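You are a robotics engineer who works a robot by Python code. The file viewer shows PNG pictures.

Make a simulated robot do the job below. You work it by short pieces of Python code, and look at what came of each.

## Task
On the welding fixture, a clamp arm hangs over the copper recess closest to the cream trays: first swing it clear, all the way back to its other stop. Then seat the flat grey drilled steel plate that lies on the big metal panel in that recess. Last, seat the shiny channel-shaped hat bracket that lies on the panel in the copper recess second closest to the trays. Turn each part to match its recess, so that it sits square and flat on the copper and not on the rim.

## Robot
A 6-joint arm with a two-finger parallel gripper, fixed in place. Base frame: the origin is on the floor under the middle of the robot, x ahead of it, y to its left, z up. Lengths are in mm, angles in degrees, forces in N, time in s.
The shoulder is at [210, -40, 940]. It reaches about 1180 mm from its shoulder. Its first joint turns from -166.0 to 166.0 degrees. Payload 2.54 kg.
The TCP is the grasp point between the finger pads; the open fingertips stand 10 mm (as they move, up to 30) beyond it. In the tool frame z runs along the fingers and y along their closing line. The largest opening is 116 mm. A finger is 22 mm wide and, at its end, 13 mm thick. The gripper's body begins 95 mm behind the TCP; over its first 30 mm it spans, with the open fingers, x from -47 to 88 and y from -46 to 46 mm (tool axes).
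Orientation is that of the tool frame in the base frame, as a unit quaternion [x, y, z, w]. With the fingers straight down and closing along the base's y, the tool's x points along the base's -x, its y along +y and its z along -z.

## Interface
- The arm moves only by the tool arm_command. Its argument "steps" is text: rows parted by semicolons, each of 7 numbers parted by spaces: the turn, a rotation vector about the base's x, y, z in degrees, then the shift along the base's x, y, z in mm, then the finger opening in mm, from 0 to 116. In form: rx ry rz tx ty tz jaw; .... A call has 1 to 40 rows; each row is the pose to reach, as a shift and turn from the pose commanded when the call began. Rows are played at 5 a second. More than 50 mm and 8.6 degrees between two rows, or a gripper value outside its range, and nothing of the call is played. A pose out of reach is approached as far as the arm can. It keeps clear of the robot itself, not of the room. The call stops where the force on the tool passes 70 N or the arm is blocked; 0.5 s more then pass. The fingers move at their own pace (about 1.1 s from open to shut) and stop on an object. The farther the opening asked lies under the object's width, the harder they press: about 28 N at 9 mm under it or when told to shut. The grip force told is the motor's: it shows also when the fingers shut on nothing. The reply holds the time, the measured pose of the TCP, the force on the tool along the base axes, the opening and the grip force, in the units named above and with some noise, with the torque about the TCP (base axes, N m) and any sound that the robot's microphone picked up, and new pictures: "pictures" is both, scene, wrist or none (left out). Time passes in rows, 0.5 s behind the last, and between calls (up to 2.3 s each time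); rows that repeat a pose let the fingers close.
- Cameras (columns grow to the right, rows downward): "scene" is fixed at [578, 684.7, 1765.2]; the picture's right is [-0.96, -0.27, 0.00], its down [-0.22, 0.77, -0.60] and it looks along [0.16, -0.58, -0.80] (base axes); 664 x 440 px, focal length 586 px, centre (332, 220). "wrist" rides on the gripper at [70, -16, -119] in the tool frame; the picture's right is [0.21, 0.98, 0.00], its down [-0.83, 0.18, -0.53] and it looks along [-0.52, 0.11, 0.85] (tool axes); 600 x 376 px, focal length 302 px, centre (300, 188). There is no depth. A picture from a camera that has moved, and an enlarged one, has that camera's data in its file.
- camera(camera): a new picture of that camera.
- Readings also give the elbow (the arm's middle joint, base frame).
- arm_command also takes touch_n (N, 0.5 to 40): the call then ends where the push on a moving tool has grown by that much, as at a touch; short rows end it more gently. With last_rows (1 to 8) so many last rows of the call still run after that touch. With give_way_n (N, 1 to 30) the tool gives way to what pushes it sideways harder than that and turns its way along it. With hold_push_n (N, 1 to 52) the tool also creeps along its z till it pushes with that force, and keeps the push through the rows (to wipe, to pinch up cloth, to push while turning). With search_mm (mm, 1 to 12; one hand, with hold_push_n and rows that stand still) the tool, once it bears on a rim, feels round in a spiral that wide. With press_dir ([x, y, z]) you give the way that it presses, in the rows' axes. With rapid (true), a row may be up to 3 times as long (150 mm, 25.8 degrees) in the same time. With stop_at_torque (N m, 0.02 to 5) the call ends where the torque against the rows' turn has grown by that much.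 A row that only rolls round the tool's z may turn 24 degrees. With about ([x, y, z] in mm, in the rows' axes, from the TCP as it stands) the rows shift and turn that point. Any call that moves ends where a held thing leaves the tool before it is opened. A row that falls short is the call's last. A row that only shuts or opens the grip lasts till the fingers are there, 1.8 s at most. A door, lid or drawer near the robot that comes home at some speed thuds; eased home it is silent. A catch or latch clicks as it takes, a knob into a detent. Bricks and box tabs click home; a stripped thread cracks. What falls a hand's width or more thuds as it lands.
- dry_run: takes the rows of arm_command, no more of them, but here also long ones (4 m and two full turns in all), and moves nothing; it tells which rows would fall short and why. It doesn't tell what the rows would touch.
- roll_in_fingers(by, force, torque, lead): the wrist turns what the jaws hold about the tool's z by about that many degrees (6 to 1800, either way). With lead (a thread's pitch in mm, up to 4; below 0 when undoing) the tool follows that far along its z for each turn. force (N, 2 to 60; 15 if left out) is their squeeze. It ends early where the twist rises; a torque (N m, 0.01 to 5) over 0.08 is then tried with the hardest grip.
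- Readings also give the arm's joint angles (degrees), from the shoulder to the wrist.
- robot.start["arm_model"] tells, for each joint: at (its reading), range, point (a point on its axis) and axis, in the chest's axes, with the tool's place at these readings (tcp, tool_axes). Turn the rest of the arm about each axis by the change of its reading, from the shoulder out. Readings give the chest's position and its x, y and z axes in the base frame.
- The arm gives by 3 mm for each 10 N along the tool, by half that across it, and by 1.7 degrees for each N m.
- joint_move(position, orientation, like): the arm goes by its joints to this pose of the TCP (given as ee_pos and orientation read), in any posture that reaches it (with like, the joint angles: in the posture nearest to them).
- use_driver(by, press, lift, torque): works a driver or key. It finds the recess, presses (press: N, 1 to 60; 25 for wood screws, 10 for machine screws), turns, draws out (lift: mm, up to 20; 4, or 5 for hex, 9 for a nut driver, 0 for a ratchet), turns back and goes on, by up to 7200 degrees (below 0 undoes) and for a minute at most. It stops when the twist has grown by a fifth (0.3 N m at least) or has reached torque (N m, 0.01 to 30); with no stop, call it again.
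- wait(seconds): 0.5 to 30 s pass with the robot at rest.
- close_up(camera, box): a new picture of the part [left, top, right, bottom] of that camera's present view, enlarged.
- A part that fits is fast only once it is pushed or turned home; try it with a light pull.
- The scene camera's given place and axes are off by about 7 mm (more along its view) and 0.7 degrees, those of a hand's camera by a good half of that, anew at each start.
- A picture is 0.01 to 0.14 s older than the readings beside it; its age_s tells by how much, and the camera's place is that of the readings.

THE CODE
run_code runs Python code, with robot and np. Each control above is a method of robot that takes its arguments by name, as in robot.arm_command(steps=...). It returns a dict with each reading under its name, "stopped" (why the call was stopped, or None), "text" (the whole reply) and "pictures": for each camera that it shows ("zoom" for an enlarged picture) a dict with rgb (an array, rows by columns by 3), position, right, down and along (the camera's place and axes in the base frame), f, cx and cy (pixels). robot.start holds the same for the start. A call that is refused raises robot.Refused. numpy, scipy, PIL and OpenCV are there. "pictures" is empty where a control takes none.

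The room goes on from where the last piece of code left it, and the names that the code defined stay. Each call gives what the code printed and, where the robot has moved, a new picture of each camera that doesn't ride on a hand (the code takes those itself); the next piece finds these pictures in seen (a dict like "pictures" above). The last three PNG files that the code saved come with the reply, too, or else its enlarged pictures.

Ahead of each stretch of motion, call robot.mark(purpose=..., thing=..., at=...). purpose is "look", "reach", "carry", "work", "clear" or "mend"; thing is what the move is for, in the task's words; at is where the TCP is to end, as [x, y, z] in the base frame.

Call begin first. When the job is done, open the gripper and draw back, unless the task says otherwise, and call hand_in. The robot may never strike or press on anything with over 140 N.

Request:
begin()

```text
The code runs in /workdir/runs/start0.
clock: 0.0
ee_pos: [387.0, -233.2, 1133.0]
orientation: [0.0, 1.0, -0.001, 0.0]
contact_force: [-0.2, 0.4, 0.0]
moment: [0.02, 0.04, -0.01]
grip_width: 115.6
gripper_force: 0.0
joint angles: [47.5, -30.9, 0.0, 81.7, -0.1, 89.9, -47.5]
elbow: [55.9, 126.5, 1323.8]
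chest position: [210.2, 1.1, 938.7]
chest axes: [[1.0, -0.0002, -0.0004], [0.0002, 1.0, 0.0003], [0.0004, -0.0003, 1.0]]
at 0 s; pictures: scene
```

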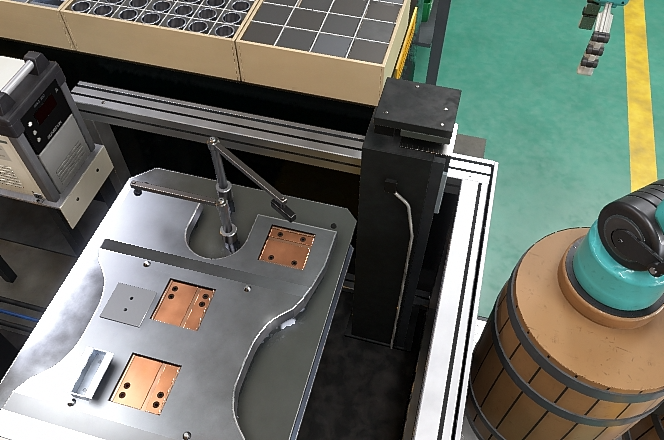

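```python
print(robot.start.keys())
print(robot.start['arm_model'])
p=robot.start['pictures']
for k,v in p.items():
    print(k,{a:b for a,b in v.items() if a!='rgb'})
from PIL import Image
r=robot.camera(camera='wrist')
w=r['pictures']['wrist']
print({a:b for a,b in w.items() if a!='rgb'})
Image.fromarray(w['rgb']).save('w0.png')
z=robot.close_up(camera='scene',box=[110,120,340,290])
print({a:b for a,b in z['pictures']['zoom'].items() if a!='rgb'},z['pictures']['zoom']['rgb'].shape)
Image.fromarray(z['pictures']['zoom']['rgb']).save('z0.png')
z1=robot.close_up(camera='scene',box=[30,260,270,430])
Image.fromarray(z1['pictures']['zoom']['rgb']).save('z1.png')
```

```text
dict_keys(['stopped', 'text', 'clock', 'ee_pos', 'orientation', 'contact_force', 'moment', 'grip_width', 'gripper_force', 'joint angles', 'elbow', 'chest position', 'chest axes', 'pictures', 'arm_model'])
{'at': [47.53, -30.92, 0.0, 81.71, -0.06, 89.93, -47.5], 'range': [[-164.0, 164.0], [-52.0, 84.0], [0.0, 0.0], [28.0, 167.0], [-164.0, 164.0], [-115.0, 115.0], [-172.0, 172.0]], 'point': [[-0.3, -39.8, -159.2], [-0.4, -39.8, 0.8], [-46.8, 10.9, 115.4], [-155.0, 129.1, 382.6], [108.7, -159.1, 439.8], [176.2, -232.9, 439.8], [176.3, -233.0, 374.8]], 'axis': [[0.0004, -0.0003, -1.0], [0.0, 0.0, 0.0], [0.0, 0.0, 0.0], [0.0, 0.0, 0.0], [0.6752, -0.7377, 0.0005], [0.7376, 0.6752, -0.0009], [0.0004, -0.0019, -1.0]], 'slides': [False, False, False, False, False, False, False], 'tcp': [176.4, -233.3, 194.8], 'tool_axes': [[-1.0, 0.0005, -0.0004], [0.0005, 1.0, -0.0019], [0.0004, -0.0019, -1.0]]}
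scene {'position': array([ 578. ,  684.7, 1765.2]), 'right': array([-0.9631, -0.2692,  0.    ]), 'down': array([-0.2154,  0.7705, -0.5999]), 'along': array([ 0.1615, -0.5777, -0.8001]), 'f': 586.4, 'cx': 332.0, 'cy': 220.0, 'age_s': 0.051}
wrist {'position': array([ 317.6, -247.9, 1250. ]), 'right': array([-0.2141,  0.9767, -0.0012]), 'down': array([0.8257, 0.1817, 0.5341]), 'along': array([ 0.5218,  0.1134, -0.8455]), 'f': 301.6, 'cx': 300.0, 'cy': 188.0, 'age_s': 0.041}
{'position': array([ 317.6, -247.9, 1250. ]), 'right': array([-0.2141,  0.9767, -0.0012]), 'down': array([0.8257, 0.1817, 0.5341]), 'along': array([ 0.5218,  0.1134, -0.8455]), 'f': 301.6, 'cx': 300.0, 'cy': 188.0, 'age_s': 0.041}
{'position': array([ 578. ,  684.7, 1765.2]), 'right': array([-0.9631, -0.2692,  0.    ]), 'down': array([-0.2154,  0.7705, -0.5999]), 'along': array([ 0.1615, -0.5777, -0.8001]), 'f': 1517.7, 'cx': 608.9, 'cy': 258.8, 'age_s': 0.051} (440, 664, 3)
at 0 s; pictures: w0.png, z0.png, z1.png
```

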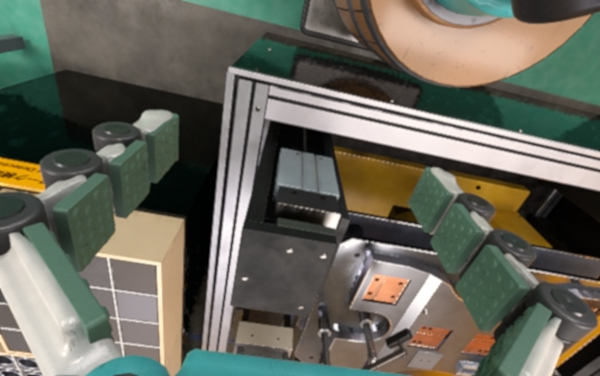

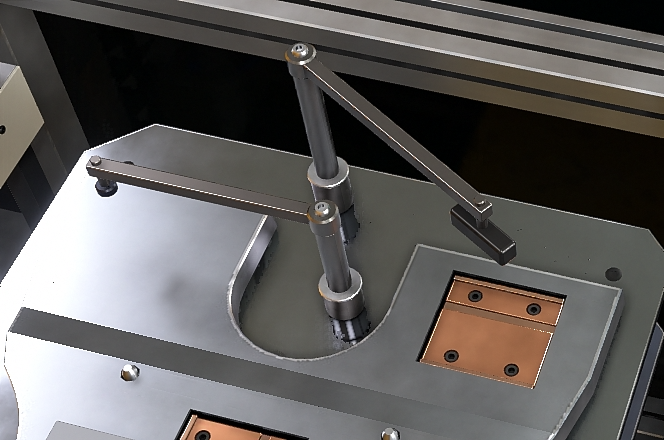

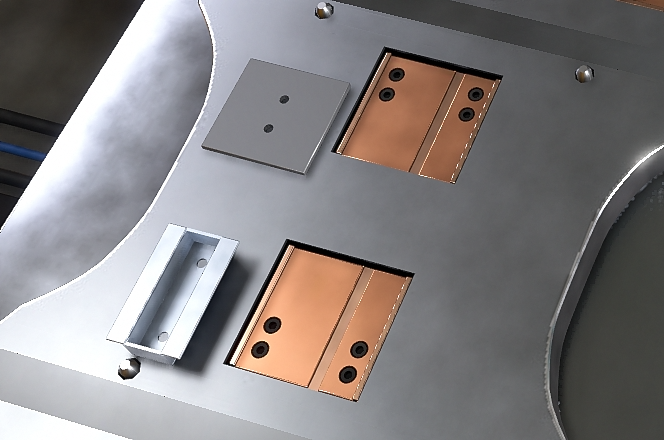

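```python
import cv2, pickle
from scipy.spatial.transform import Rotation as R
P={}
def shot(name,cam,box=None,scale=1):
    if box is None:
        p=robot.camera(camera=cam)['pictures'][cam]
    else:
        p=robot.close_up(camera=cam,box=box)['pictures']['zoom']
    P[name]=p
    im=Image.fromarray(p['rgb'])
    if scale!=1: im=im.resize((int(im.width*scale),int(im.height*scale)),Image.LANCZOS)
    im.save(name+'.png')
    return p
P['w0']=w;P['z0']=z['pictures']['zoom'];P['z1']=z1['pictures']['zoom'];P['s0']=robot.start['pictures']['scene']
def ray(p,u,v):
    if isinstance(p,str):p=P[p]
    d=np.array(p['along'])+np.array(p['right'])*(u-p['cx'])/p['f']+np.array(p['down'])*(v-p['cy'])/p['f']
    return np.array(p['position'],float),d/np.linalg.norm(d)
def onz(p,u,v,zz):
    o,d=ray(p,u,v);return o+d*(zz-o[2])/d[2]
def proj(p,X):
    if isinstance(p,str):p=P[p]
    d=np.array(X,float)-p['position'];a=d@p['along']
    return np.array([p['cx']+p['f']*(d@p['right'])/a,p['cy']+p['f']*(d@p['down'])/a]).T
def tri(*obs):
    A=np.zeros((3,3));b=np.zeros(3);rs=[ray(*o) for o in obs]
    for o,d in rs:
        M=np.eye(3)-np.outer(d,d);A+=M;b+=M@o
    X=np.linalg.solve(A,b)
    return X,[round(float(np.linalg.norm(np.cross(X-o,d))),1) for o,d in rs]
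np.set_printoptions(precision=1,suppress=True)
shot('w1','wrist',[300,235,510,376])
shot('z2','scene',[190,125,320,280])
shot('z3','scene',[55,335,135,415])
```

```text
at 0 s; pictures: w1.png, z2.png, z3.png
```

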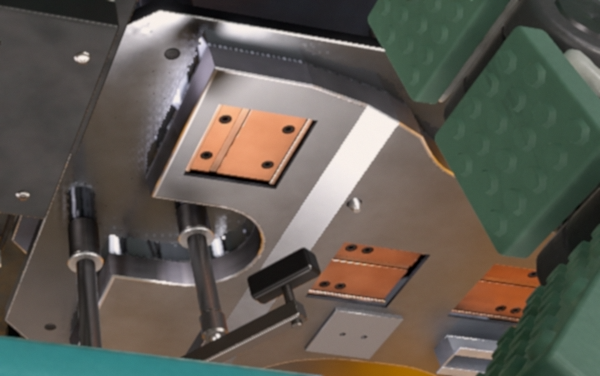

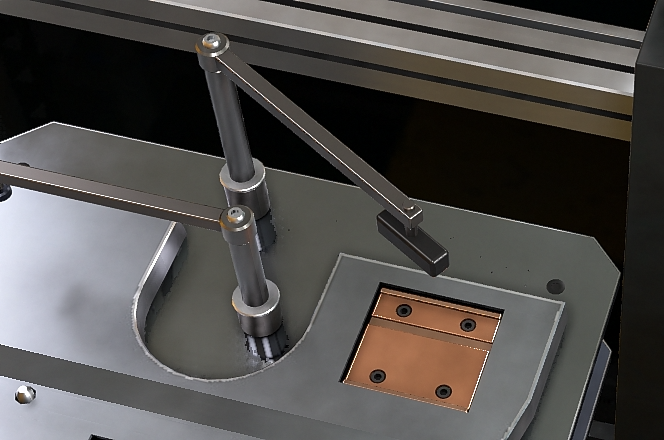

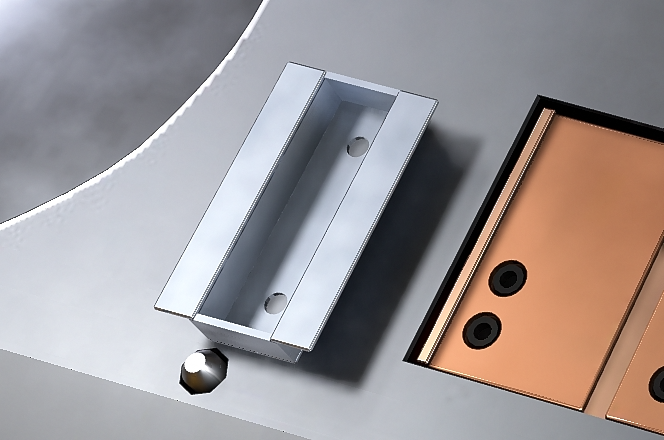

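```python
for n,a,b in [('r1a',('z2',403,311),('w1',206,155)),('r1b',('z2',468,325),('w1',225,119)),('r1c',('z2',377,376),('w1',267,164)),('r1d',('z2',443,391),('w1',289,129)),
 ('hole',('z2',555,287),('w1',172,54)),('plateh1',('z1',284,100),('w1',343,335)),('plateh2',('z1',268,128),('w1',364,337)),
 ('r2a',('z1',397,75),('w1',323,285)),('r2b',('z1',387,94),('w1',340,287)),('r2c',('z1',476,94),('w1',352,248)),('r2d',('z1',467,114),('w1',369,250)),
 ('pin',('z1',585,73),('w1',355,205)),('armtip',('z2',411,209),('w1',299,321)),('post2top',('z2',236,213),('w1',214,338)),
 ('collar1',('z2',243,175),('w1',86,262)),('collar2',('z2',257,296),('w1',197,238))]:
    print(n,*tri(a,b))
shot('z4','scene',[90,270,170,335])
shot('z5','scene',[250,190,325,275])
shot('z6','scene',[330,60,510,360])
```

```text
r1a [867.3  39.9 777.4] [4.0, 4.0]
r1b [817.9  39.5 778.4] [3.9, 3.9]
r1c [867.2  97.9 777.2] [3.8, 3.8]
r1d [817.8  98.1 778.5] [4.0, 4.0]
hole [769.4 -21.6 762. ] [4.2, 4.2]
plateh1 [1084.9  265.1  795.5] [2.0, 2.0]
plateh2 [1085.2  288.9  795. ] [2.4, 2.4]
r2a [1020.3  218.3  784.3] [1.6, 1.6]
r2b [1019.6  235.8  785. ] [2.2, 2.2]
r2c [955.9 218.8 785.5] [2.9, 2.9]
r2d [955.4 236.2 785.6] [3.1, 3.1]
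pin [882.5 184.8 794. ] [2.6, 2.6]
armtip [840.7  67.7 936.7] [4.3, 4.3]
post2top [971.6  62.3 882. ] [4.4, 4.4]
collar1 [1018.1  -32.8  797.7] [4.7, 4.7]
collar2 [969.4  64.2 789.6] [4.3, 4.3]
at 0 s; pictures: z4.png, z5.png, z6.png
```

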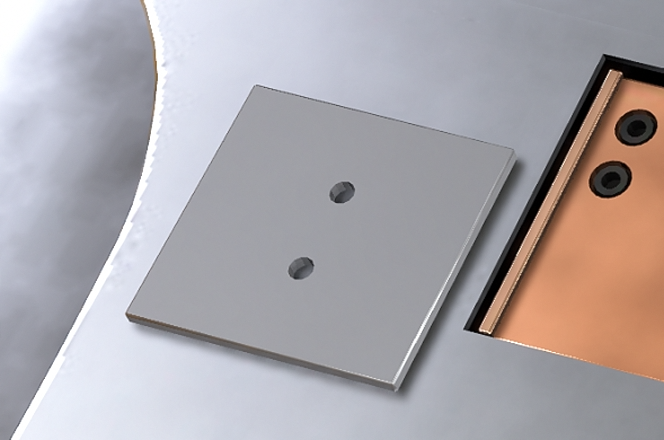

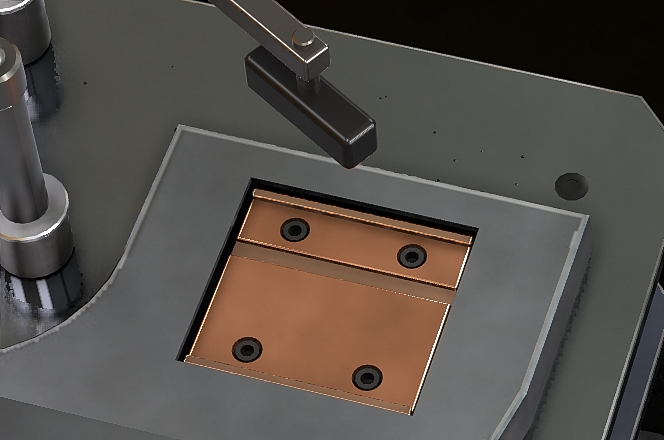

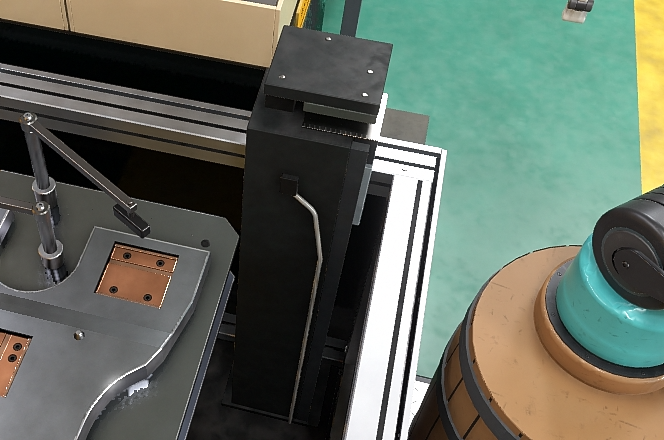

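```python
def poly(n,p,pts,zz):
    X=np.array([onz(p,u,v,zz) for u,v in pts]);print(n,'ctr',X.mean(0));print(X[:,:2].tolist() and X[:,:2].round(1).tolist())
    for i in range(len(X)):
        d=X[(i+1)%len(X)]-X[i];print('   len %.1f ang %.1f'%(np.linalg.norm(d),np.degrees(np.arctan2(d[1],d[0]))),end='')
    print();return X
poly('plate','z4',[(255,85),(514,149),(395,385),(126,314)],795)
poly('rec1','z5',[(251,178),(479,228),(414,416),(176,360)],785)
poly('rec2','z1',[(385,47),(503,75),(455,184),(331,153)],790)
poly('rec3','z1',[(287,238),(415,274),(358,402),(222,364)],790)
poly('brk','z3',[(289,62),(438,99),(311,350),(154,306)],815)
print('post top',onz('z2',213,41,945), 'arm2 tip',onz('z0',95,160,875))
shot('w2','wrist',[200,130,380,376])
shot('z7','scene',[195,128,245,165])
shot('z8','scene',[205,175,255,255])
```

```text
plate ctr [1086.6  275.4  795. ]
[[1127.0, 238.4], [1047.3, 237.6], [1046.0, 312.6], [1126.2, 313.0]]
   len 79.7 ang -179.4   len 75.0 ang 91.0   len 80.2 ang 0.3   len 74.6 ang -89.4
rec1 ctr [845.1  66.2 785. ]
[[893.2, 21.6], [798.0, 20.6], [796.8, 111.1], [892.4, 111.6]]
   len 95.2 ang -179.4   len 90.5 ang 90.8   len 95.6 ang 0.3   len 90.0 ang -89.5
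rec2 ctr [990.4 245.  790. ]
[[1038.0, 200.1], [943.8, 198.8], [942.6, 289.8], [1037.4, 291.2]]
   len 94.2 ang -179.2   len 91.1 ang 90.8   len 94.8 ang 0.8   len 91.1 ang -89.6
rec3 ctr [989.4 403.9 790. ]
[[1037.4, 358.5], [941.9, 358.8], [941.0, 448.6], [1037.3, 449.7]]
   len 95.6 ang 179.8   len 89.7 ang 90.5   len 96.3 ang 0.7   len 91.2 ang -89.9
brk ctr [1080.2  419.1  815. ]
[[1106.9, 378.6], [1055.3, 377.2], [1053.1, 460.0], [1105.6, 460.6]]
   len 51.6 ang -178.4   len 82.9 ang 91.5   len 52.6 ang 0.7   len 82.1 ang -89.2
post top [1019.6  -34.1  945. ] arm2 tip [1164.8   56.9  875. ]
at 0 s; pictures: w2.png, z7.png, z8.png
```

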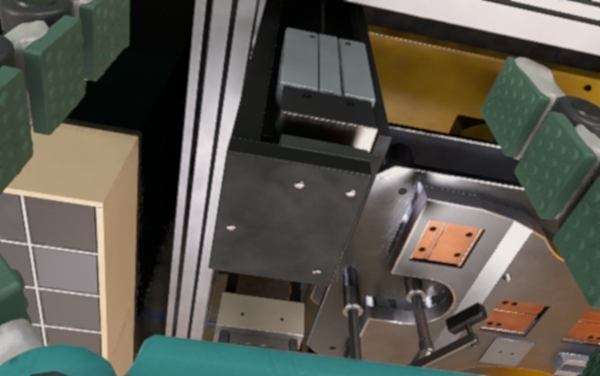

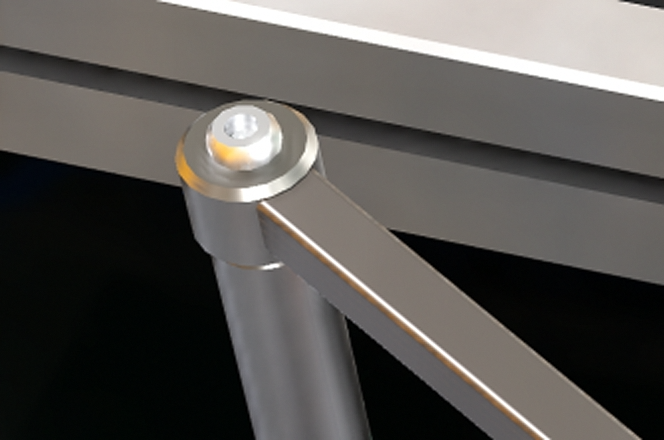

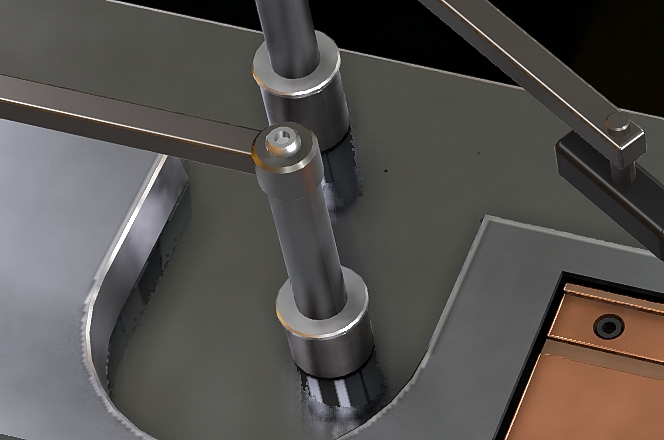

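```python
for n,a,b in [('c1',('z6',328,39),('w2',231,227)),('c2',('z6',371,71),('w2',299,184)),('c3',('z6',364,95),('w2',351,193)),('c4',('z6',281,77),('w2',317,271)),('frame corner',('z6',446,150),('w0',230,68))]:
    print(n,*tri(a,b))
X,_=tri(('z6',281,77),('w2',317,271))
poly('coltop','z6',[(283,26),(393,44),(378,104),(264,85)],X[2])
R0=R.from_quat([0,1,0,0])
def ori(yaw=0,lean=0):
    # lean>0: fingers point forward (+x) ; rotation about closing axis
    return R.from_euler('z',yaw,degrees=True)*R.from_euler('y',-lean,degrees=True)*R0
cmd={'p':np.array(robot.start['ee_pos'],float),'R':R.from_quat(robot.start['orientation']),'g':116}
def rows_of(poses):
    out=[]
    for p,Rr,g in poses:
        rv=(Rr*cmd['R'].inv()).as_rotvec(degrees=True);d=np.array(p)-cmd['p']
        out.append(' '.join('%.3f'%x for x in [*rv,*d,g]))
    return '; '.join(out)
print(ori(0,15).apply([0,0,1])*100)
for nm,pt in [('plate',[1086,275,815]),('brk',[1080,419,825])]:
  for lean in [0,5,10,15,20,25]:
    r=robot.dry_run(steps=rows_of([([800,150,1100],ori(0,lean),116),(np.array(pt)+[0,0,60],ori(0,lean),116),(pt,ori(0,lean),116)]))
    print(nm,lean,r['text'])
```

```text
c1 [ 658.  -255.9  969.6] [7.1, 7.1]
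c2 [ 590.1 -206.4  972.1] [6.5, 6.5]
c3 [ 591.8 -161.   970.5] [6.1, 6.1]
c4 [ 704.4 -166.1  967.9] [6.9, 6.9]
frame corner [ 446.  -344.2  716.3] [6.2, 6.2]
coltop ctr [ 651.6 -217.4  967.9]
[[729.1, -277.3], [573.7, -281.1], [575.9, -158.3], [727.6, -153.0]]
   len 155.5 ang -178.6   len 122.8 ang 89.0   len 151.8 ang 2.0   len 124.3 ang -89.3
[ 25.9   0.  -96.6]
plate 0 would fall short: row 2, 3 (row 2: the arm is stretched; short by 15.0 mm and 0.0 degrees; another posture of the arm reaches the last pose)
plate 5 every row is in reach
plate 10 every row is in reach
plate 15 every row is in reach
plate 20 every row is in reach
plate 25 every row is in reach
brk 0 would fall short: row 2, 3 (row 2: the arm is stretched; short by 93.0 mm and 0.0 degrees; no clear posture reaches the last pose from here; it does with the tool turned by [21.0, -21.0, 0.0] degrees about the base axes)
brk 5 would fall short: row 2, 3 (row 2: the arm is stretched; short by 63.0 mm and 0.0 degrees; no clear posture reaches the last pose from here; it does with the tool turned by [21.0, -21.0, 2.0] degrees about the base axes)
brk 10 would fall short: row 2, 3 (row 2: the arm is stretched; short by 36.0 mm and 0.0 degrees; no clear posture reaches the last pose from here; it does with the tool turned by [21.0, -21.0, 4.0] degrees about the base axes)
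brk 15 would fall short: row 2 (row 2: the arm is stretched; short by 9.0 mm and 0.0 degrees; another posture of the arm reaches the last pose)
brk 20 every row is in reach
brk 25 every row is in reach
at 0 s; pictures: scene
```

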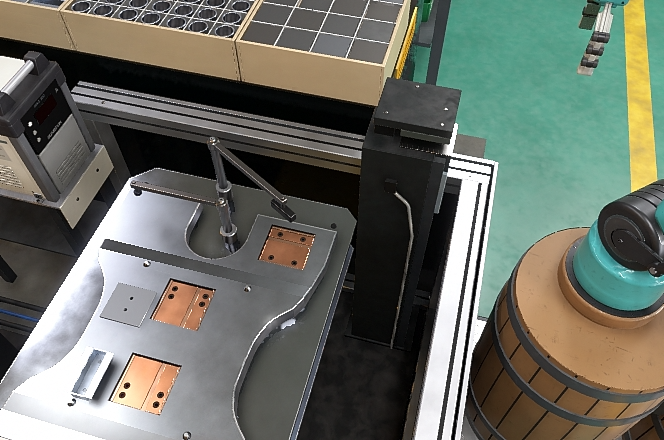

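```python
from scipy.spatial.transform import Slerp
LOG=[]
def play(poses,**kw):
    r=robot.arm_command(steps=rows_of(poses),**kw)
    LOG.append(r)
    if r['stopped'] is None:
        cmd['p']=np.array(poses[-1][0],float);cmd['R']=poses[-1][1];cmd['g']=poses[-1][2]
    else:
        cmd['p']=np.array(r['ee_pos'],float);cmd['R']=R.from_quat(r['orientation']);cmd['g']=poses[-1][2]
    print(r['text'])
    return r
def path(way,step=40,astep=7,ease=True,smooth=0,nmin=2):
    # way: list of (p,R,g); returns rows along the polyline, eased at both ends
    W=[(cmd['p'],cmd['R'],cmd['g'])]+[(np.array(p,float),r,g) for p,r,g in way]
    L=[max(np.linalg.norm(b[0]-a[0])/step,np.degrees((b[1]*a[1].inv()).magnitude())/astep,1e-3) for a,b in zip(W,W[1:])]
    S=np.r_[0,np.cumsum(L)];T=S[-1]
    n=max(nmin,int(np.ceil(T+(2 if ease else 0))))
    v=np.ones(n)
    if ease and n>=4: v[0]=v[-1]=.35;v[1]=v[-2]=.75
    s=np.minimum(np.cumsum(v)/v.sum()*T,T)
    sl=Slerp(S,R.concatenate([x[1] for x in W]))
    pts=np.array([x[0] for x in W])
    def at(t): return np.array([np.interp(t,S,pts[:,k]) for k in range(3)])
    out=[]
    for t in s:
        h=min(smooth,t,T-t)
        p=np.mean([at(x) for x in np.linspace(t-h,t+h,21)],0)
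        out.append((p,sl(t),float(np.interp(t,S,[x[2] for x in W]))))
    return out
robot.mark(purpose='reach',thing='clamp arm',at=[876,49,1010])
ps=path([([876,49,1010],ori(-30,0),75)])
print(len(ps),robot.dry_run(steps=rows_of(ps))['text'])
r=play(ps)
shot('w3','wrist',scale=2)
shot('z9','scene',[200,80,350,240])
```

```text
17 every row is in reach
clock: 4.4
ee_pos: [877.4, 49.0, 1010.0]
orientation: [0.257, 0.966, 0.001, 0.0]
contact_force: [-0.3, 0.3, -0.1]
moment: [0.0, -0.01, -0.01]
grip_width: 75.4
gripper_force: 0.0
joint angles: [-7.5, 24.8, 0.0, 102.8, 0.1, 90.0, 37.4]
elbow: [395.1, -13.3, 1341.8]
joints allow a turn about the tool's z of: [130.0, -210.0]
chest position: [210.6, 1.4, 938.6]
chest axes: [[1.0, 0.0001, -0.0009], [-0.0001, 1.0, 0.0], [0.0009, 0.0, 1.0]]
at 4 s; pictures: scene, w3.png, z9.png
```

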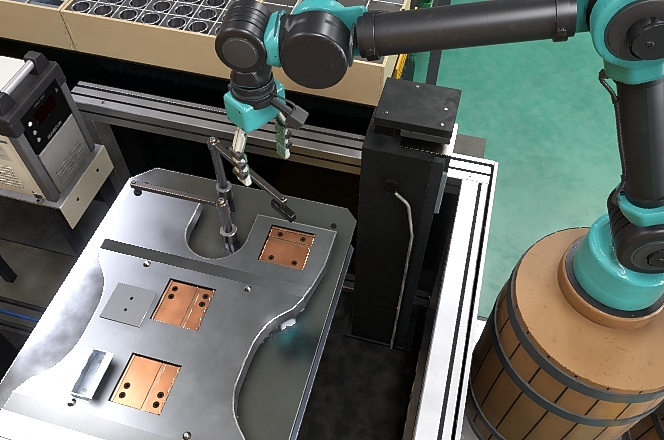

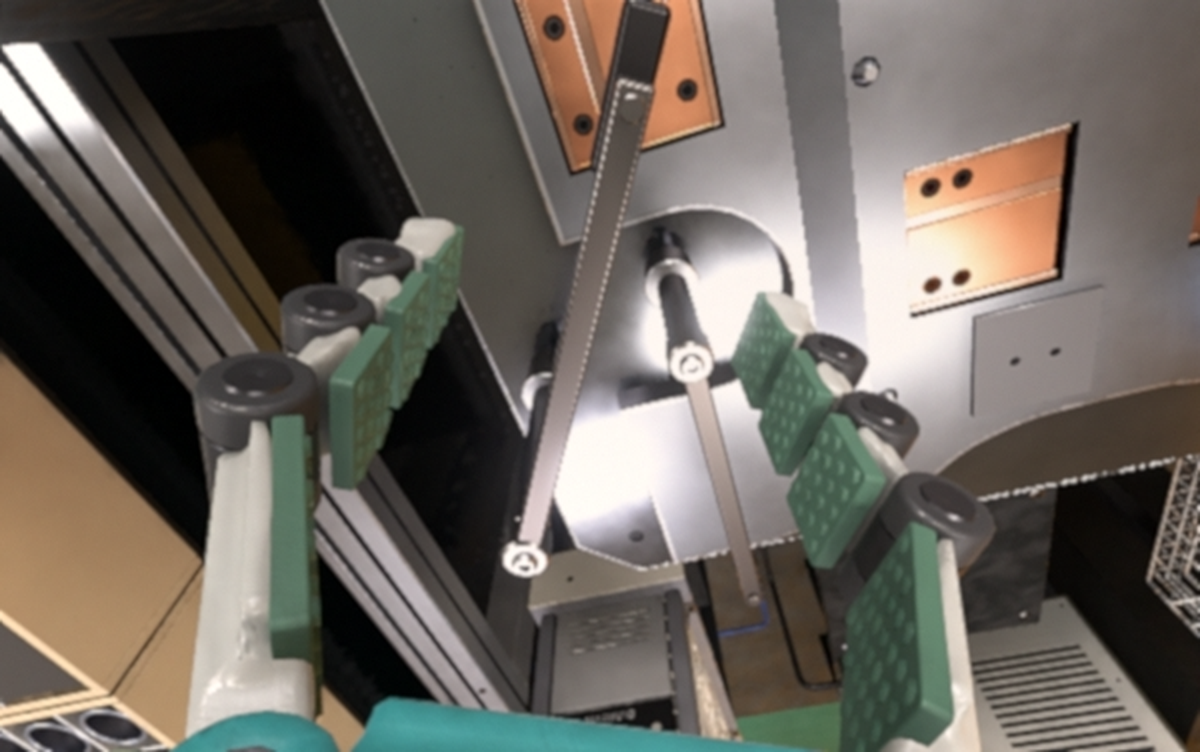

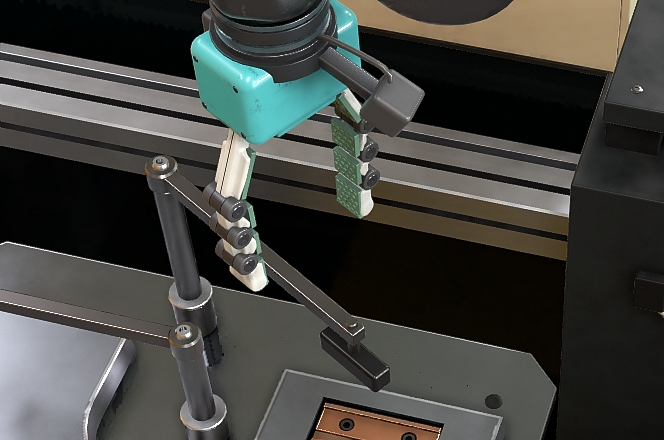

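```python
POSE={}
def setpose(names,r):
    for n in names: POSE[n]=(np.array(r['ee_pos'],float),R.from_quat(r['orientation']))
setpose(['w0','w1','w2'],robot.start)
shot('w4','wrist',[230,0,390,100],scale=2)
shot('w5','wrist',[400,40,600,220],scale=2)
shot('w6','wrist',[170,90,450,310],scale=2)
setpose(['w3','w4','w5','w6'],r)
for n in ['w3','w4','w5','w6']:print({a:b for a,b in P[n].items() if a!='rgb'})
```

```text
{'position': array([ 807.3,   70.7, 1127.7]), 'right': array([0.3, 1. , 0. ]), 'down': array([ 0.8, -0.3,  0.5]), 'along': array([ 0.5, -0.2, -0.8]), 'f': 301.6, 'cx': 300.0, 'cy': 188.0, 'age_s': 0.022}
{'position': array([ 807.3,   70.7, 1127.7]), 'right': array([0.3, 1. , 0. ]), 'down': array([ 0.8, -0.3,  0.5]), 'along': array([ 0.5, -0.2, -0.8]), 'f': 1131.2, 'cx': 262.5, 'cy': 705.0, 'age_s': 0.022}
{'position': array([ 807.3,   70.7, 1127.7]), 'right': array([0.3, 1. , 0. ]), 'down': array([ 0.8, -0.3,  0.5]), 'along': array([ 0.5, -0.2, -0.8]), 'f': 630.1, 'cx': -26.7, 'cy': 309.2, 'age_s': 0.022}
{'position': array([ 807.3,   70.7, 1127.7]), 'right': array([0.3, 1. , 0. ]), 'down': array([ 0.8, -0.3,  0.5]), 'along': array([ 0.5, -0.2, -0.8]), 'f': 515.5, 'cx': 282.9, 'cy': 167.5, 'age_s': 0.022}
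at 4 s; pictures: w4.png, w5.png, w6.png
```

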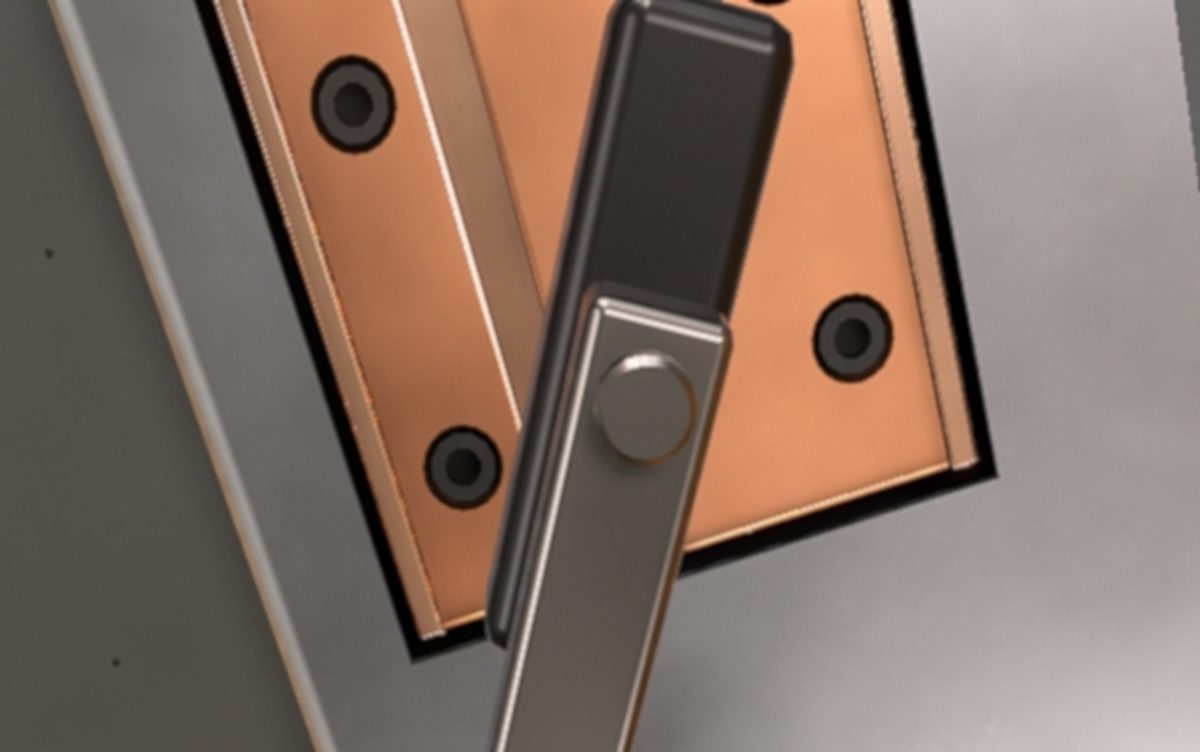

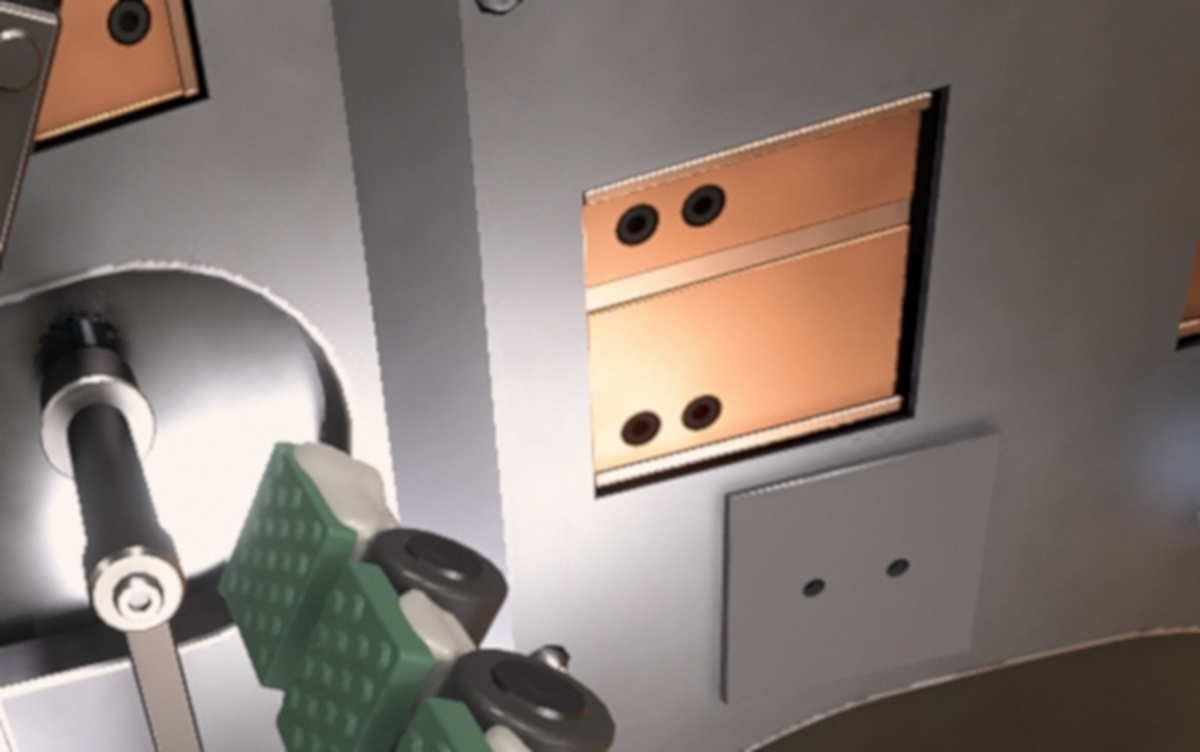

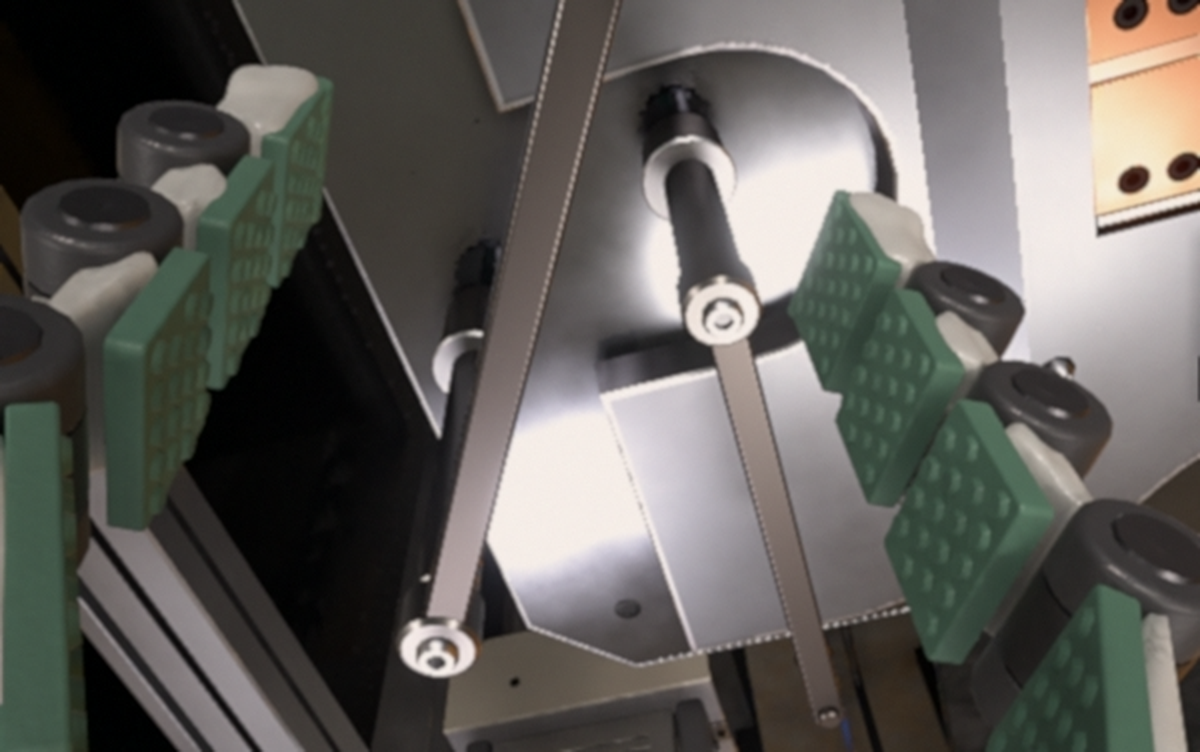

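```python
from scipy.optimize import least_squares
OBS={}
def ob(name,*l):
    OBS.setdefault(name,[]).extend(l)
def h(n,u,v):return (n,u/2,v/2)
ob('r1a',('z5',294,229.5),('w1',206,155),h('w4',463,467))
ob('r1b',('z5',411,256),('w1',225,119),h('w4',353,104))
ob('r1c',('z5',247,349),('w1',267,164),h('w4',852,338))
ob('r1d',('z5',367,378),('w1',289,129))
ob('R1pm',('z5',251,178),h('w4',412,662));ob('R1pp',('z5',176,360),h('w4',998,477))
ob('armtip',('z5',303,36),h('w4',646,409))
ob('post1',('z7',240,124),h('w6',436,659))
ob('post2',('z8',283,136),h('w6',724,319),('w1',214,338))
ob('r2a',('z4',636,127),h('w5',641,428),('w1',323,285))
ob('r2b',('z4',610,179),h('w5',701,412),('w1',340,287))
ob('r2c',('z1',476,94),h('w5',637,224),('w1',352,248))
ob('r2d',('z1',467,114),h('w5',703,205),('w1',369,250))
ob('ph1',('z4',342,192),h('w5',814,587),('w1',343,335))
ob('ph2',('z4',301,268),h('w5',898,567),('w1',364,337))
ob('R2pm',('z4',604,54),h('w5',595,498));ob('R2pp',('z4',463,330),h('w5',914,417))
ob('R2mp',('z1',455,184),h('w5',949,86));ob('R2mm',('z1',503,75),h('w5',583,191))
ob('hole',('z5',571,186),('w1',172,54))
ob('arm2tip',('z0',95,160),h('w6',828,714))
ob('c1',('z6',328,39),('w2',231,227));ob('c2',('z6',371,71),('w2',299,184));ob('c3',('z6',364,95),('w2',351,193));ob('c4',('z6',281,77),('w2',317,271))
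CAL={'x':np.zeros(12),'g':{}}
def gkey(n):return tuple(np.round(P[n]['position'],1))
def corr(n,x=None,g=None):
    if x is None:x=CAL['x'];g=CAL['g']
    p=P[n];M=np.array([p['right'],p['down'],p['along']]).T
    if n[0]=='w':
        e=x[6:12]+g.get(gkey(n),np.zeros(6))
    else: e=x[:6]
    M2=M@R.from_rotvec(e[3:],degrees=True).as_matrix()
    return dict(position=np.array(p['position'])+M@e[:3],right=M2[:,0],down=M2[:,1],along=M2[:,2],f=p['f'],cx=p['cx'],cy=p['cy'])
PT={}
EXTRA=[]
def ba(show=True):
    names=[k for k in OBS if len(OBS[k])>1]
    gs=sorted({gkey(o[0]) for k in names for o in OBS[k] if o[0][0]=='w'})
    x0=np.r_[np.zeros(12+6*len(gs)),np.concatenate([tri(*OBS[k])[0] for k in names])]
    n0=12+6*len(gs)
    used={o[0] for k in names for o in OBS[k]}
    def f(x):
        g={k:x[12+6*i:18+6*i] for i,k in enumerate(gs)}
        C={n:corr(n,x,g) for n in used}
        res=[x[:12]/np.array([5,5,8,.5,.5,.5,2.5,2.5,4,.3,.3,.3])]
        for k in gs:res.append(g[k]/np.array([.4,.4,.4,.08,.08,.08]))
        pt={k:x[n0+3*i:n0+3*i+3] for i,k in enumerate(names)}
        for k in names:
            for n,u,v in OBS[k]:res.append((proj(C[n],pt[k])-[u,v])/0.8)
        for e in EXTRA:res.append(np.atleast_1d(e(pt)))
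        return np.concatenate(res)
    s=least_squares(f,x0,loss='soft_l1',f_scale=2)
    cov=np.linalg.inv(s.jac.T@s.jac);sd=np.sqrt(np.diag(cov))
    CAL['x']=s.x[:12];CAL['g']={k:s.x[12+6*i:18+6*i] for i,k in enumerate(gs)}
    print('cost',s.cost,'n',len(s.fun)-len(s.x),'max',abs(s.fun).max());print(np.round(s.x[:12],2).tolist());print(np.round(sd[:12],2).tolist())
    for i,k in enumerate(names):
        PT[k]=s.x[n0+3*i:n0+3*i+3]
        if show:print(k,PT[k],sd[n0+3*i:n0+3*i+3])
ba()
def tool(n,X):p,Rr=POSE[n];return Rr.inv().apply(np.array(X)-p)
def on_tool_y(n,u,v,y):
    o,d=ray(corr(n),u,v);p,Rr=POSE[n];o=Rr.inv().apply(o-p);d=Rr.inv().apply(d);return o+d*(y-o[1])/d[1]
print(on_tool_y(*h('w6',332,82),-37.7),on_tool_y(*h('w6',320,220),-37.7),on_tool_y(*h('w6',838,191),37.7),on_tool_y(*h('w6',788,310),37.7))
```

```text
cost 16.71305507589345 n 45 max 2.7987115233028703
[0.33, 4.08, 10.0, -0.43, 0.24, 0.23, 0.86, 1.29, -1.78, 0.21, 0.31, -0.32]
[3.62, 4.62, 5.61, 0.26, 0.16, 0.15, 2.3, 2.3, 3.52, 0.13, 0.18, 0.2]
r1a [860.5  47.2 775.1] [2.5 2.8 3.7]
r1b [812.2  47.1 775.2] [2.5 2.8 3.7]
r1c [860.3 105.4 775.3] [2.6 2.9 3.7]
r1d [812.  105.9 775.7] [2.6 3.  3.7]
R1pm [883.5  31.6 780.6] [2.5 2.8 3.9]
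R1pp [883.3 120.9 781.7] [2.6 2.9 3.7]
armtip [836.7  73.3 936.2] [2.4 2.6 3.5]
post1 [1011.   -27.3  938. ] [2.4 2.5 3.8]
post2 [963.3  69.9 881.4] [2.4 2.6 3.6]
r2a [1010.7  225.3  784.1] [2.8 3.1 3.8]
r2b [1010.7  242.5  784.2] [2.8 3.1 3.8]
r2c [948.1 225.3 784.4] [2.8 3.1 3.8]
r2d [948.  242.3 784.5] [2.8 3.1 3.8]
ph1 [1074.5  270.7  795.6] [3.  3.2 3.9]
ph2 [1074.6  294.8  795.5] [3.  3.2 3.9]
R2pm [1026.3  209.1  790.5] [2.8 3.  3.8]
R2pp [1026.5  298.2  790.6] [2.9 3.2 3.8]
R2mp [932.8 297.9 791. ] [2.9 3.3 3.8]
R2mm [932.5 208.8 791.2] [2.7 3.  3.8]
hole [764.2 -13.8 758.2] [2.6 2.8 3.7]
arm2tip [1146.2   70.9  877.9] [2.9 2.7 4. ]
c1 [ 654.2 -248.7  964.6] [2.6 2.2 3.8]
c2 [ 587.6 -199.5  965.9] [2.6 2.4 3.7]
c3 [ 589.4 -153.7  964.5] [2.6 2.5 3.6]
c4 [ 700.1 -158.5  963.3] [2.5 2.4 3.6]
[ 16.5 -37.7  29.6] [ -8.1 -37.7  32.8] [20.4 37.7 19.1] [-1.  37.7 20.3]
at 4 s; pictures: none, as the robot has not moved
```

```python
shot('z10','scene',[222,120,312,192],scale=2)
shot('w7','wrist',[150,100,270,220],scale=2)
shot('w8','wrist',[350,135,470,255],scale=2)
setpose(['w7','w8'],r)
print(P['w7']['position'],P['w8']['position'])
```

```text
[ 807.3   70.7 1127.7] [ 807.3   70.7 1127.7]
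at 4 s; pictures: z10.png, w7.png, w8.png
```

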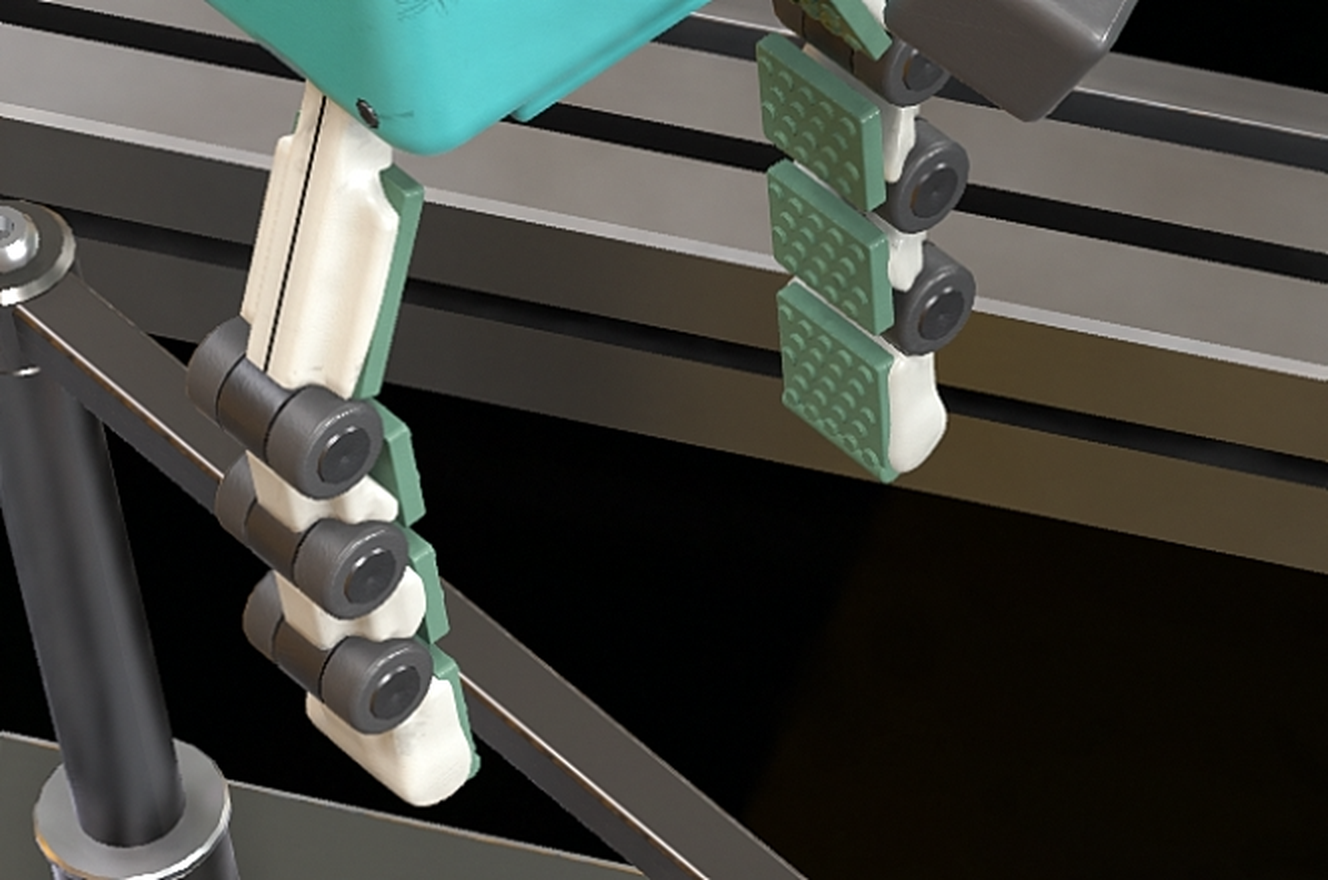

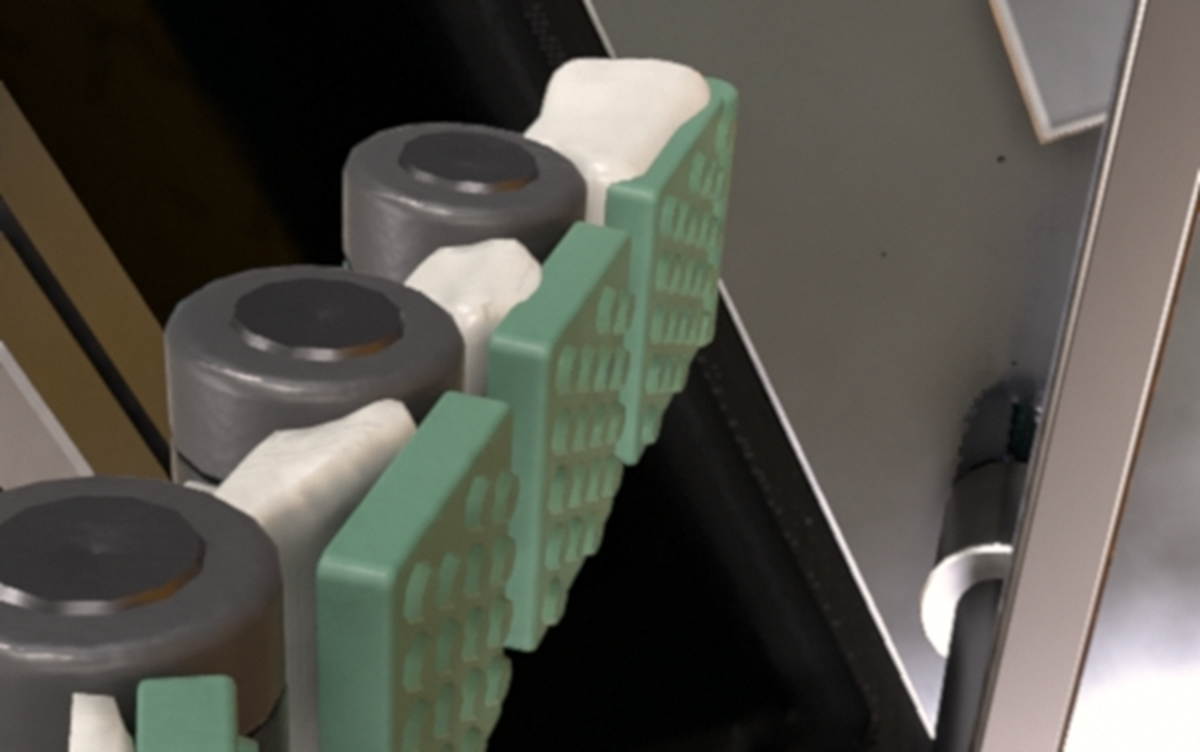

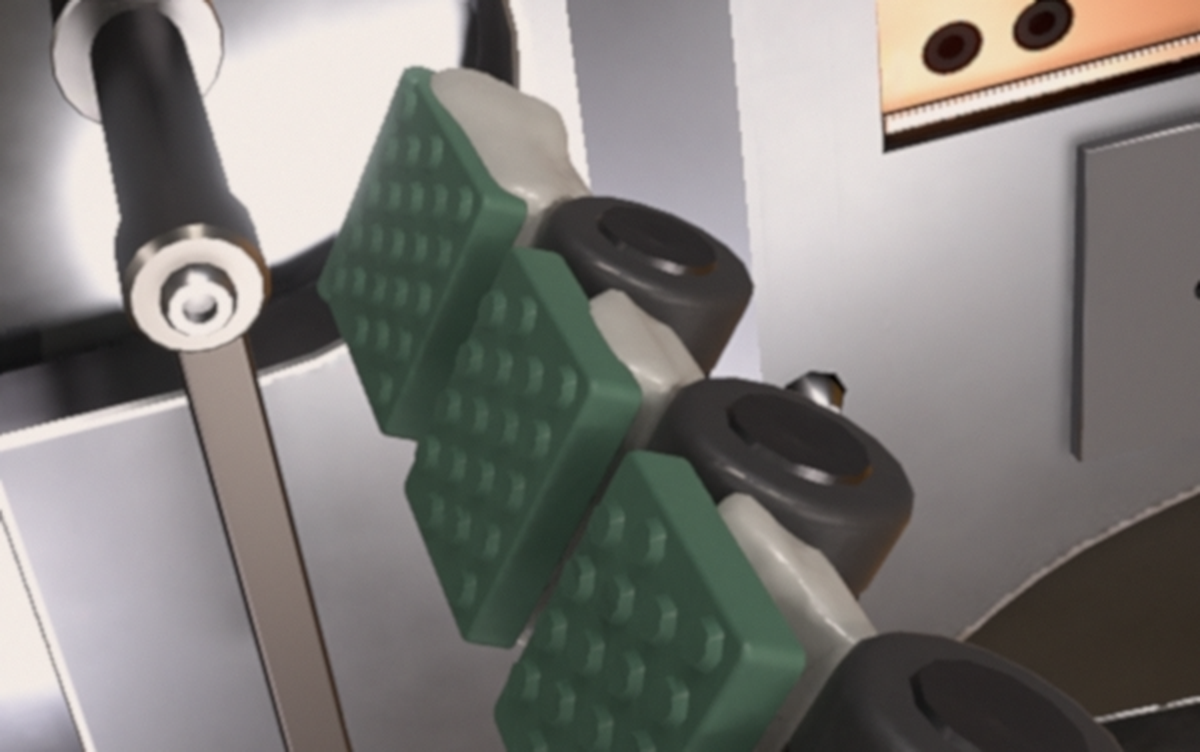

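```python
ob('Lk1',h('z10',941,309),h('w7',469,158));ob('Lk2',h('z10',935,189),h('w7',318,313))
ob('Rk1',h('z10',396,696),h('w8',660,235));ob('Rk2',h('z10',369,581),h('w8',802,432))
ob('Ltp',h('z10',884,484),h('w7',738,88));ob('Ltm',h('z10',783,400),h('w7',712,342))
ob('Lup',h('z10',885,372),h('w7',655,192));ob('Lum',h('z10',778,297),h('w7',636,462))
ob('Rtp',h('z10',480,768),h('w8',405,70))
ob('post2',h('w8',199,305))
ba(False)
FN=['Lk1','Lk2','Rk1','Rk2','Ltp','Ltm','Lup','Lum','Rtp']
for k in FN:print(k,tool('w7',PT[k]))
def sym(pt):
    t={k:tool('w7',pt[k]) for k in FN};m=np.array([1,-1,1])
    return np.r_[(t['Lk1']-m*t['Rk1'])/[.5,1,.5],(t['Lk2']-m*t['Rk2'])/[.5,1,.5],(t['Ltp'][0]+t['Ltm'][0])/2,(t['Lup'][0]+t['Lum'][0])/2]
EXTRA.append(sym)
ba()
for k in FN:print(k,tool('w7',PT[k]))
```

```text
cost 29.91723650061649 n 56 max 3.113783077503598
[0.98, 0.04, 7.38, -0.69, 0.17, 0.23, 1.38, 0.75, -0.43, 0.17, 0.31, -0.23]
[3.5, 3.67, 5.4, 0.21, 0.15, 0.15, 2.29, 2.19, 3.35, 0.13, 0.17, 0.19]
Lk1 [ 20.2 -48.1  -2.3]
Lk2 [ 19.9 -49.  -25.4]
Rk1 [19.3 52.7 -0. ]
Rk2 [ 19.   53.4 -24. ]
Ltp [ 17.7 -36.3  27.4]
Ltm [ -4.  -35.9  25.8]
Lup [ 17.5 -37.7   4.8]
Lum [ -4.7 -37.6   5.8]
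Rtp [17.5 40.4 26.8]
cost 35.453719370947454 n 64 max 2.904015889543743
[-3.75, -1.16, 15.89, -0.54, 0.25, 0.29, -1.64, 4.38, 3.42, 0.15, 0.22, -0.23]
[2.76, 3.62, 5.04, 0.19, 0.15, 0.11, 0.68, 2.14, 3.42, 0.13, 0.15, 0.15]
r1a [865.5  43.1 773.6] [1.  1.  4.2]
r1b [817.3  43.1 773.7] [1.  0.9 4.1]
r1c [865.4 101.1 773.7] [1.  1.  4.2]
r1d [817.1 101.8 774.2] [1.1 1.1 4.1]
R1pm [888.4  27.5 778.9] [1.  1.  4.3]
R1pp [888.3 116.5 780. ] [1.  1.  4.2]
armtip [841.4  69.2 934.9] [0.8 0.6 4. ]
post1 [1016.   -32.1  935.6] [1.1 1.1 4.3]
post2 [967.8  66.2 880.4] [0.9 0.8 4.2]
r2a [1015.9  220.6  782.2] [1.1 1.2 4.2]
r2b [1016.   237.8  782.3] [1.1 1.3 4.2]
r2c [953.4 220.6 782.6] [1.1 1.2 4.2]
r2d [953.3 237.6 782.7] [1.1 1.3 4.2]
ph1 [1079.8  265.9  793.7] [1.3 1.4 4.3]
ph2 [1079.9  289.9  793.6] [1.3 1.4 4.3]
R2pm [1031.5  204.3  788.5] [1.1 1.2 4.3]
R2pp [1031.9  293.4  788.7] [1.2 1.4 4.2]
R2mp [938.2 293.1 789.1] [1.1 1.4 4.2]
R2mm [937.7 204.1 789.4] [1.1 1.2 4.2]
hole [769.2 -17.4 756.9] [1.2 1.1 4.1]
arm2tip [1151.1   66.1  875.8] [1.7 1.1 4.4]
c1 [ 658.9 -251.2  963.1] [1.8 0.9 4.3]
c2 [ 592.5 -202.1  964.5] [1.7 0.9 4.2]
c3 [ 594.4 -156.5  963.1] [1.6 0.9 4.1]
c4 [ 704.9 -161.4  961.8] [1.5 1.  4.2]
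Lk1 [ 840.5   11.8 1009.2] [0.7 0.6 4. ]
Lk2 [ 840.3   10.8 1032.6] [0.7 0.6 4. ]
Rk1 [ 890.9   99.7 1009. ] [0.7 0.6 3.9]
Rk2 [ 891.6  100.2 1032.8] [0.7 0.6 3.9]
Ltp [848.3  21.7 981. ] [0.7 0.6 4. ]
Ltm [867.3  11.1 982.5] [0.7 0.6 4.1]
Lup [ 847.7   20.2 1003.3] [0.7 0.6 4. ]
Lum [ 867.2    9.2 1002.3] [0.7 0.7 4.1]
Rtp [886.4  88.2 982.1] [0.7 0.6 4. ]
Lk1 [ 13.6 -50.6   0.8]
Lk2 [ 13.2 -51.5 -22.7]
Rk1 [13.5 50.7  1.1]
Rk2 [ 13.1  51.5 -22.7]
Ltp [ 11.7 -38.3  29. ]
Ltm [-10.1 -38.   27.5]
Lup [ 11.5 -39.8   6.6]
Lum [-10.9 -39.6   7.6]
Rtp [11.7 38.4 28. ]
at 4 s; pictures: none, as the robot has not moved
```

```python
PIV=np.array([1016.0,-32.1]);A0=149.9;RAD=130
def arcpose(a,g=20,z=944):
    t=(A0-a)/A0
    lag=16*max(0,(t-.6)/.4)
    return (np.r_[PIV+RAD*np.array([np.cos(np.radians(a)),np.sin(np.radians(a))]),z],ori(a-180+lag,-15*t),g)
print(robot.dry_run(steps=rows_of([arcpose(a) for a in np.linspace(A0,0,20)]))['text'])
p,Rr,g=arcpose(A0)
robot.mark(purpose='reach',thing='clamp arm',at=p.round().tolist())
ps=path([(p,Rr,30)],step=18)+[(p,Rr,18)]
r=play(ps)
shot('w9','wrist',scale=2);setpose(['w9'],r)
shot('z11','scene',[190,110,320,240])
```

```text
every row is in reach
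clock: 6.8
ee_pos: [902.7, 32.0, 945.5]
orientation: [0.26, 0.966, 0.001, 0.001]
contact_force: [0.1, 0.1, -0.7]
moment: [0.01, 0.03, 0.01]
grip_width: 18.5
gripper_force: 0.2
joint angles: [-5.9, 30.1, 0.0, 109.8, 0.0, 89.9, 36.2]
elbow: [432.1, -18.6, 1323.5]
joints allow a turn about the tool's z of: [130.0, -200.0]
chest position: [210.7, 1.3, 938.6]
chest axes: [[1.0, 0.0, -0.001], [0.0, 1.0, 0.0], [0.001, 0.0, 1.0]]
at 7 s; pictures: scene, w9.png, z11.png
```

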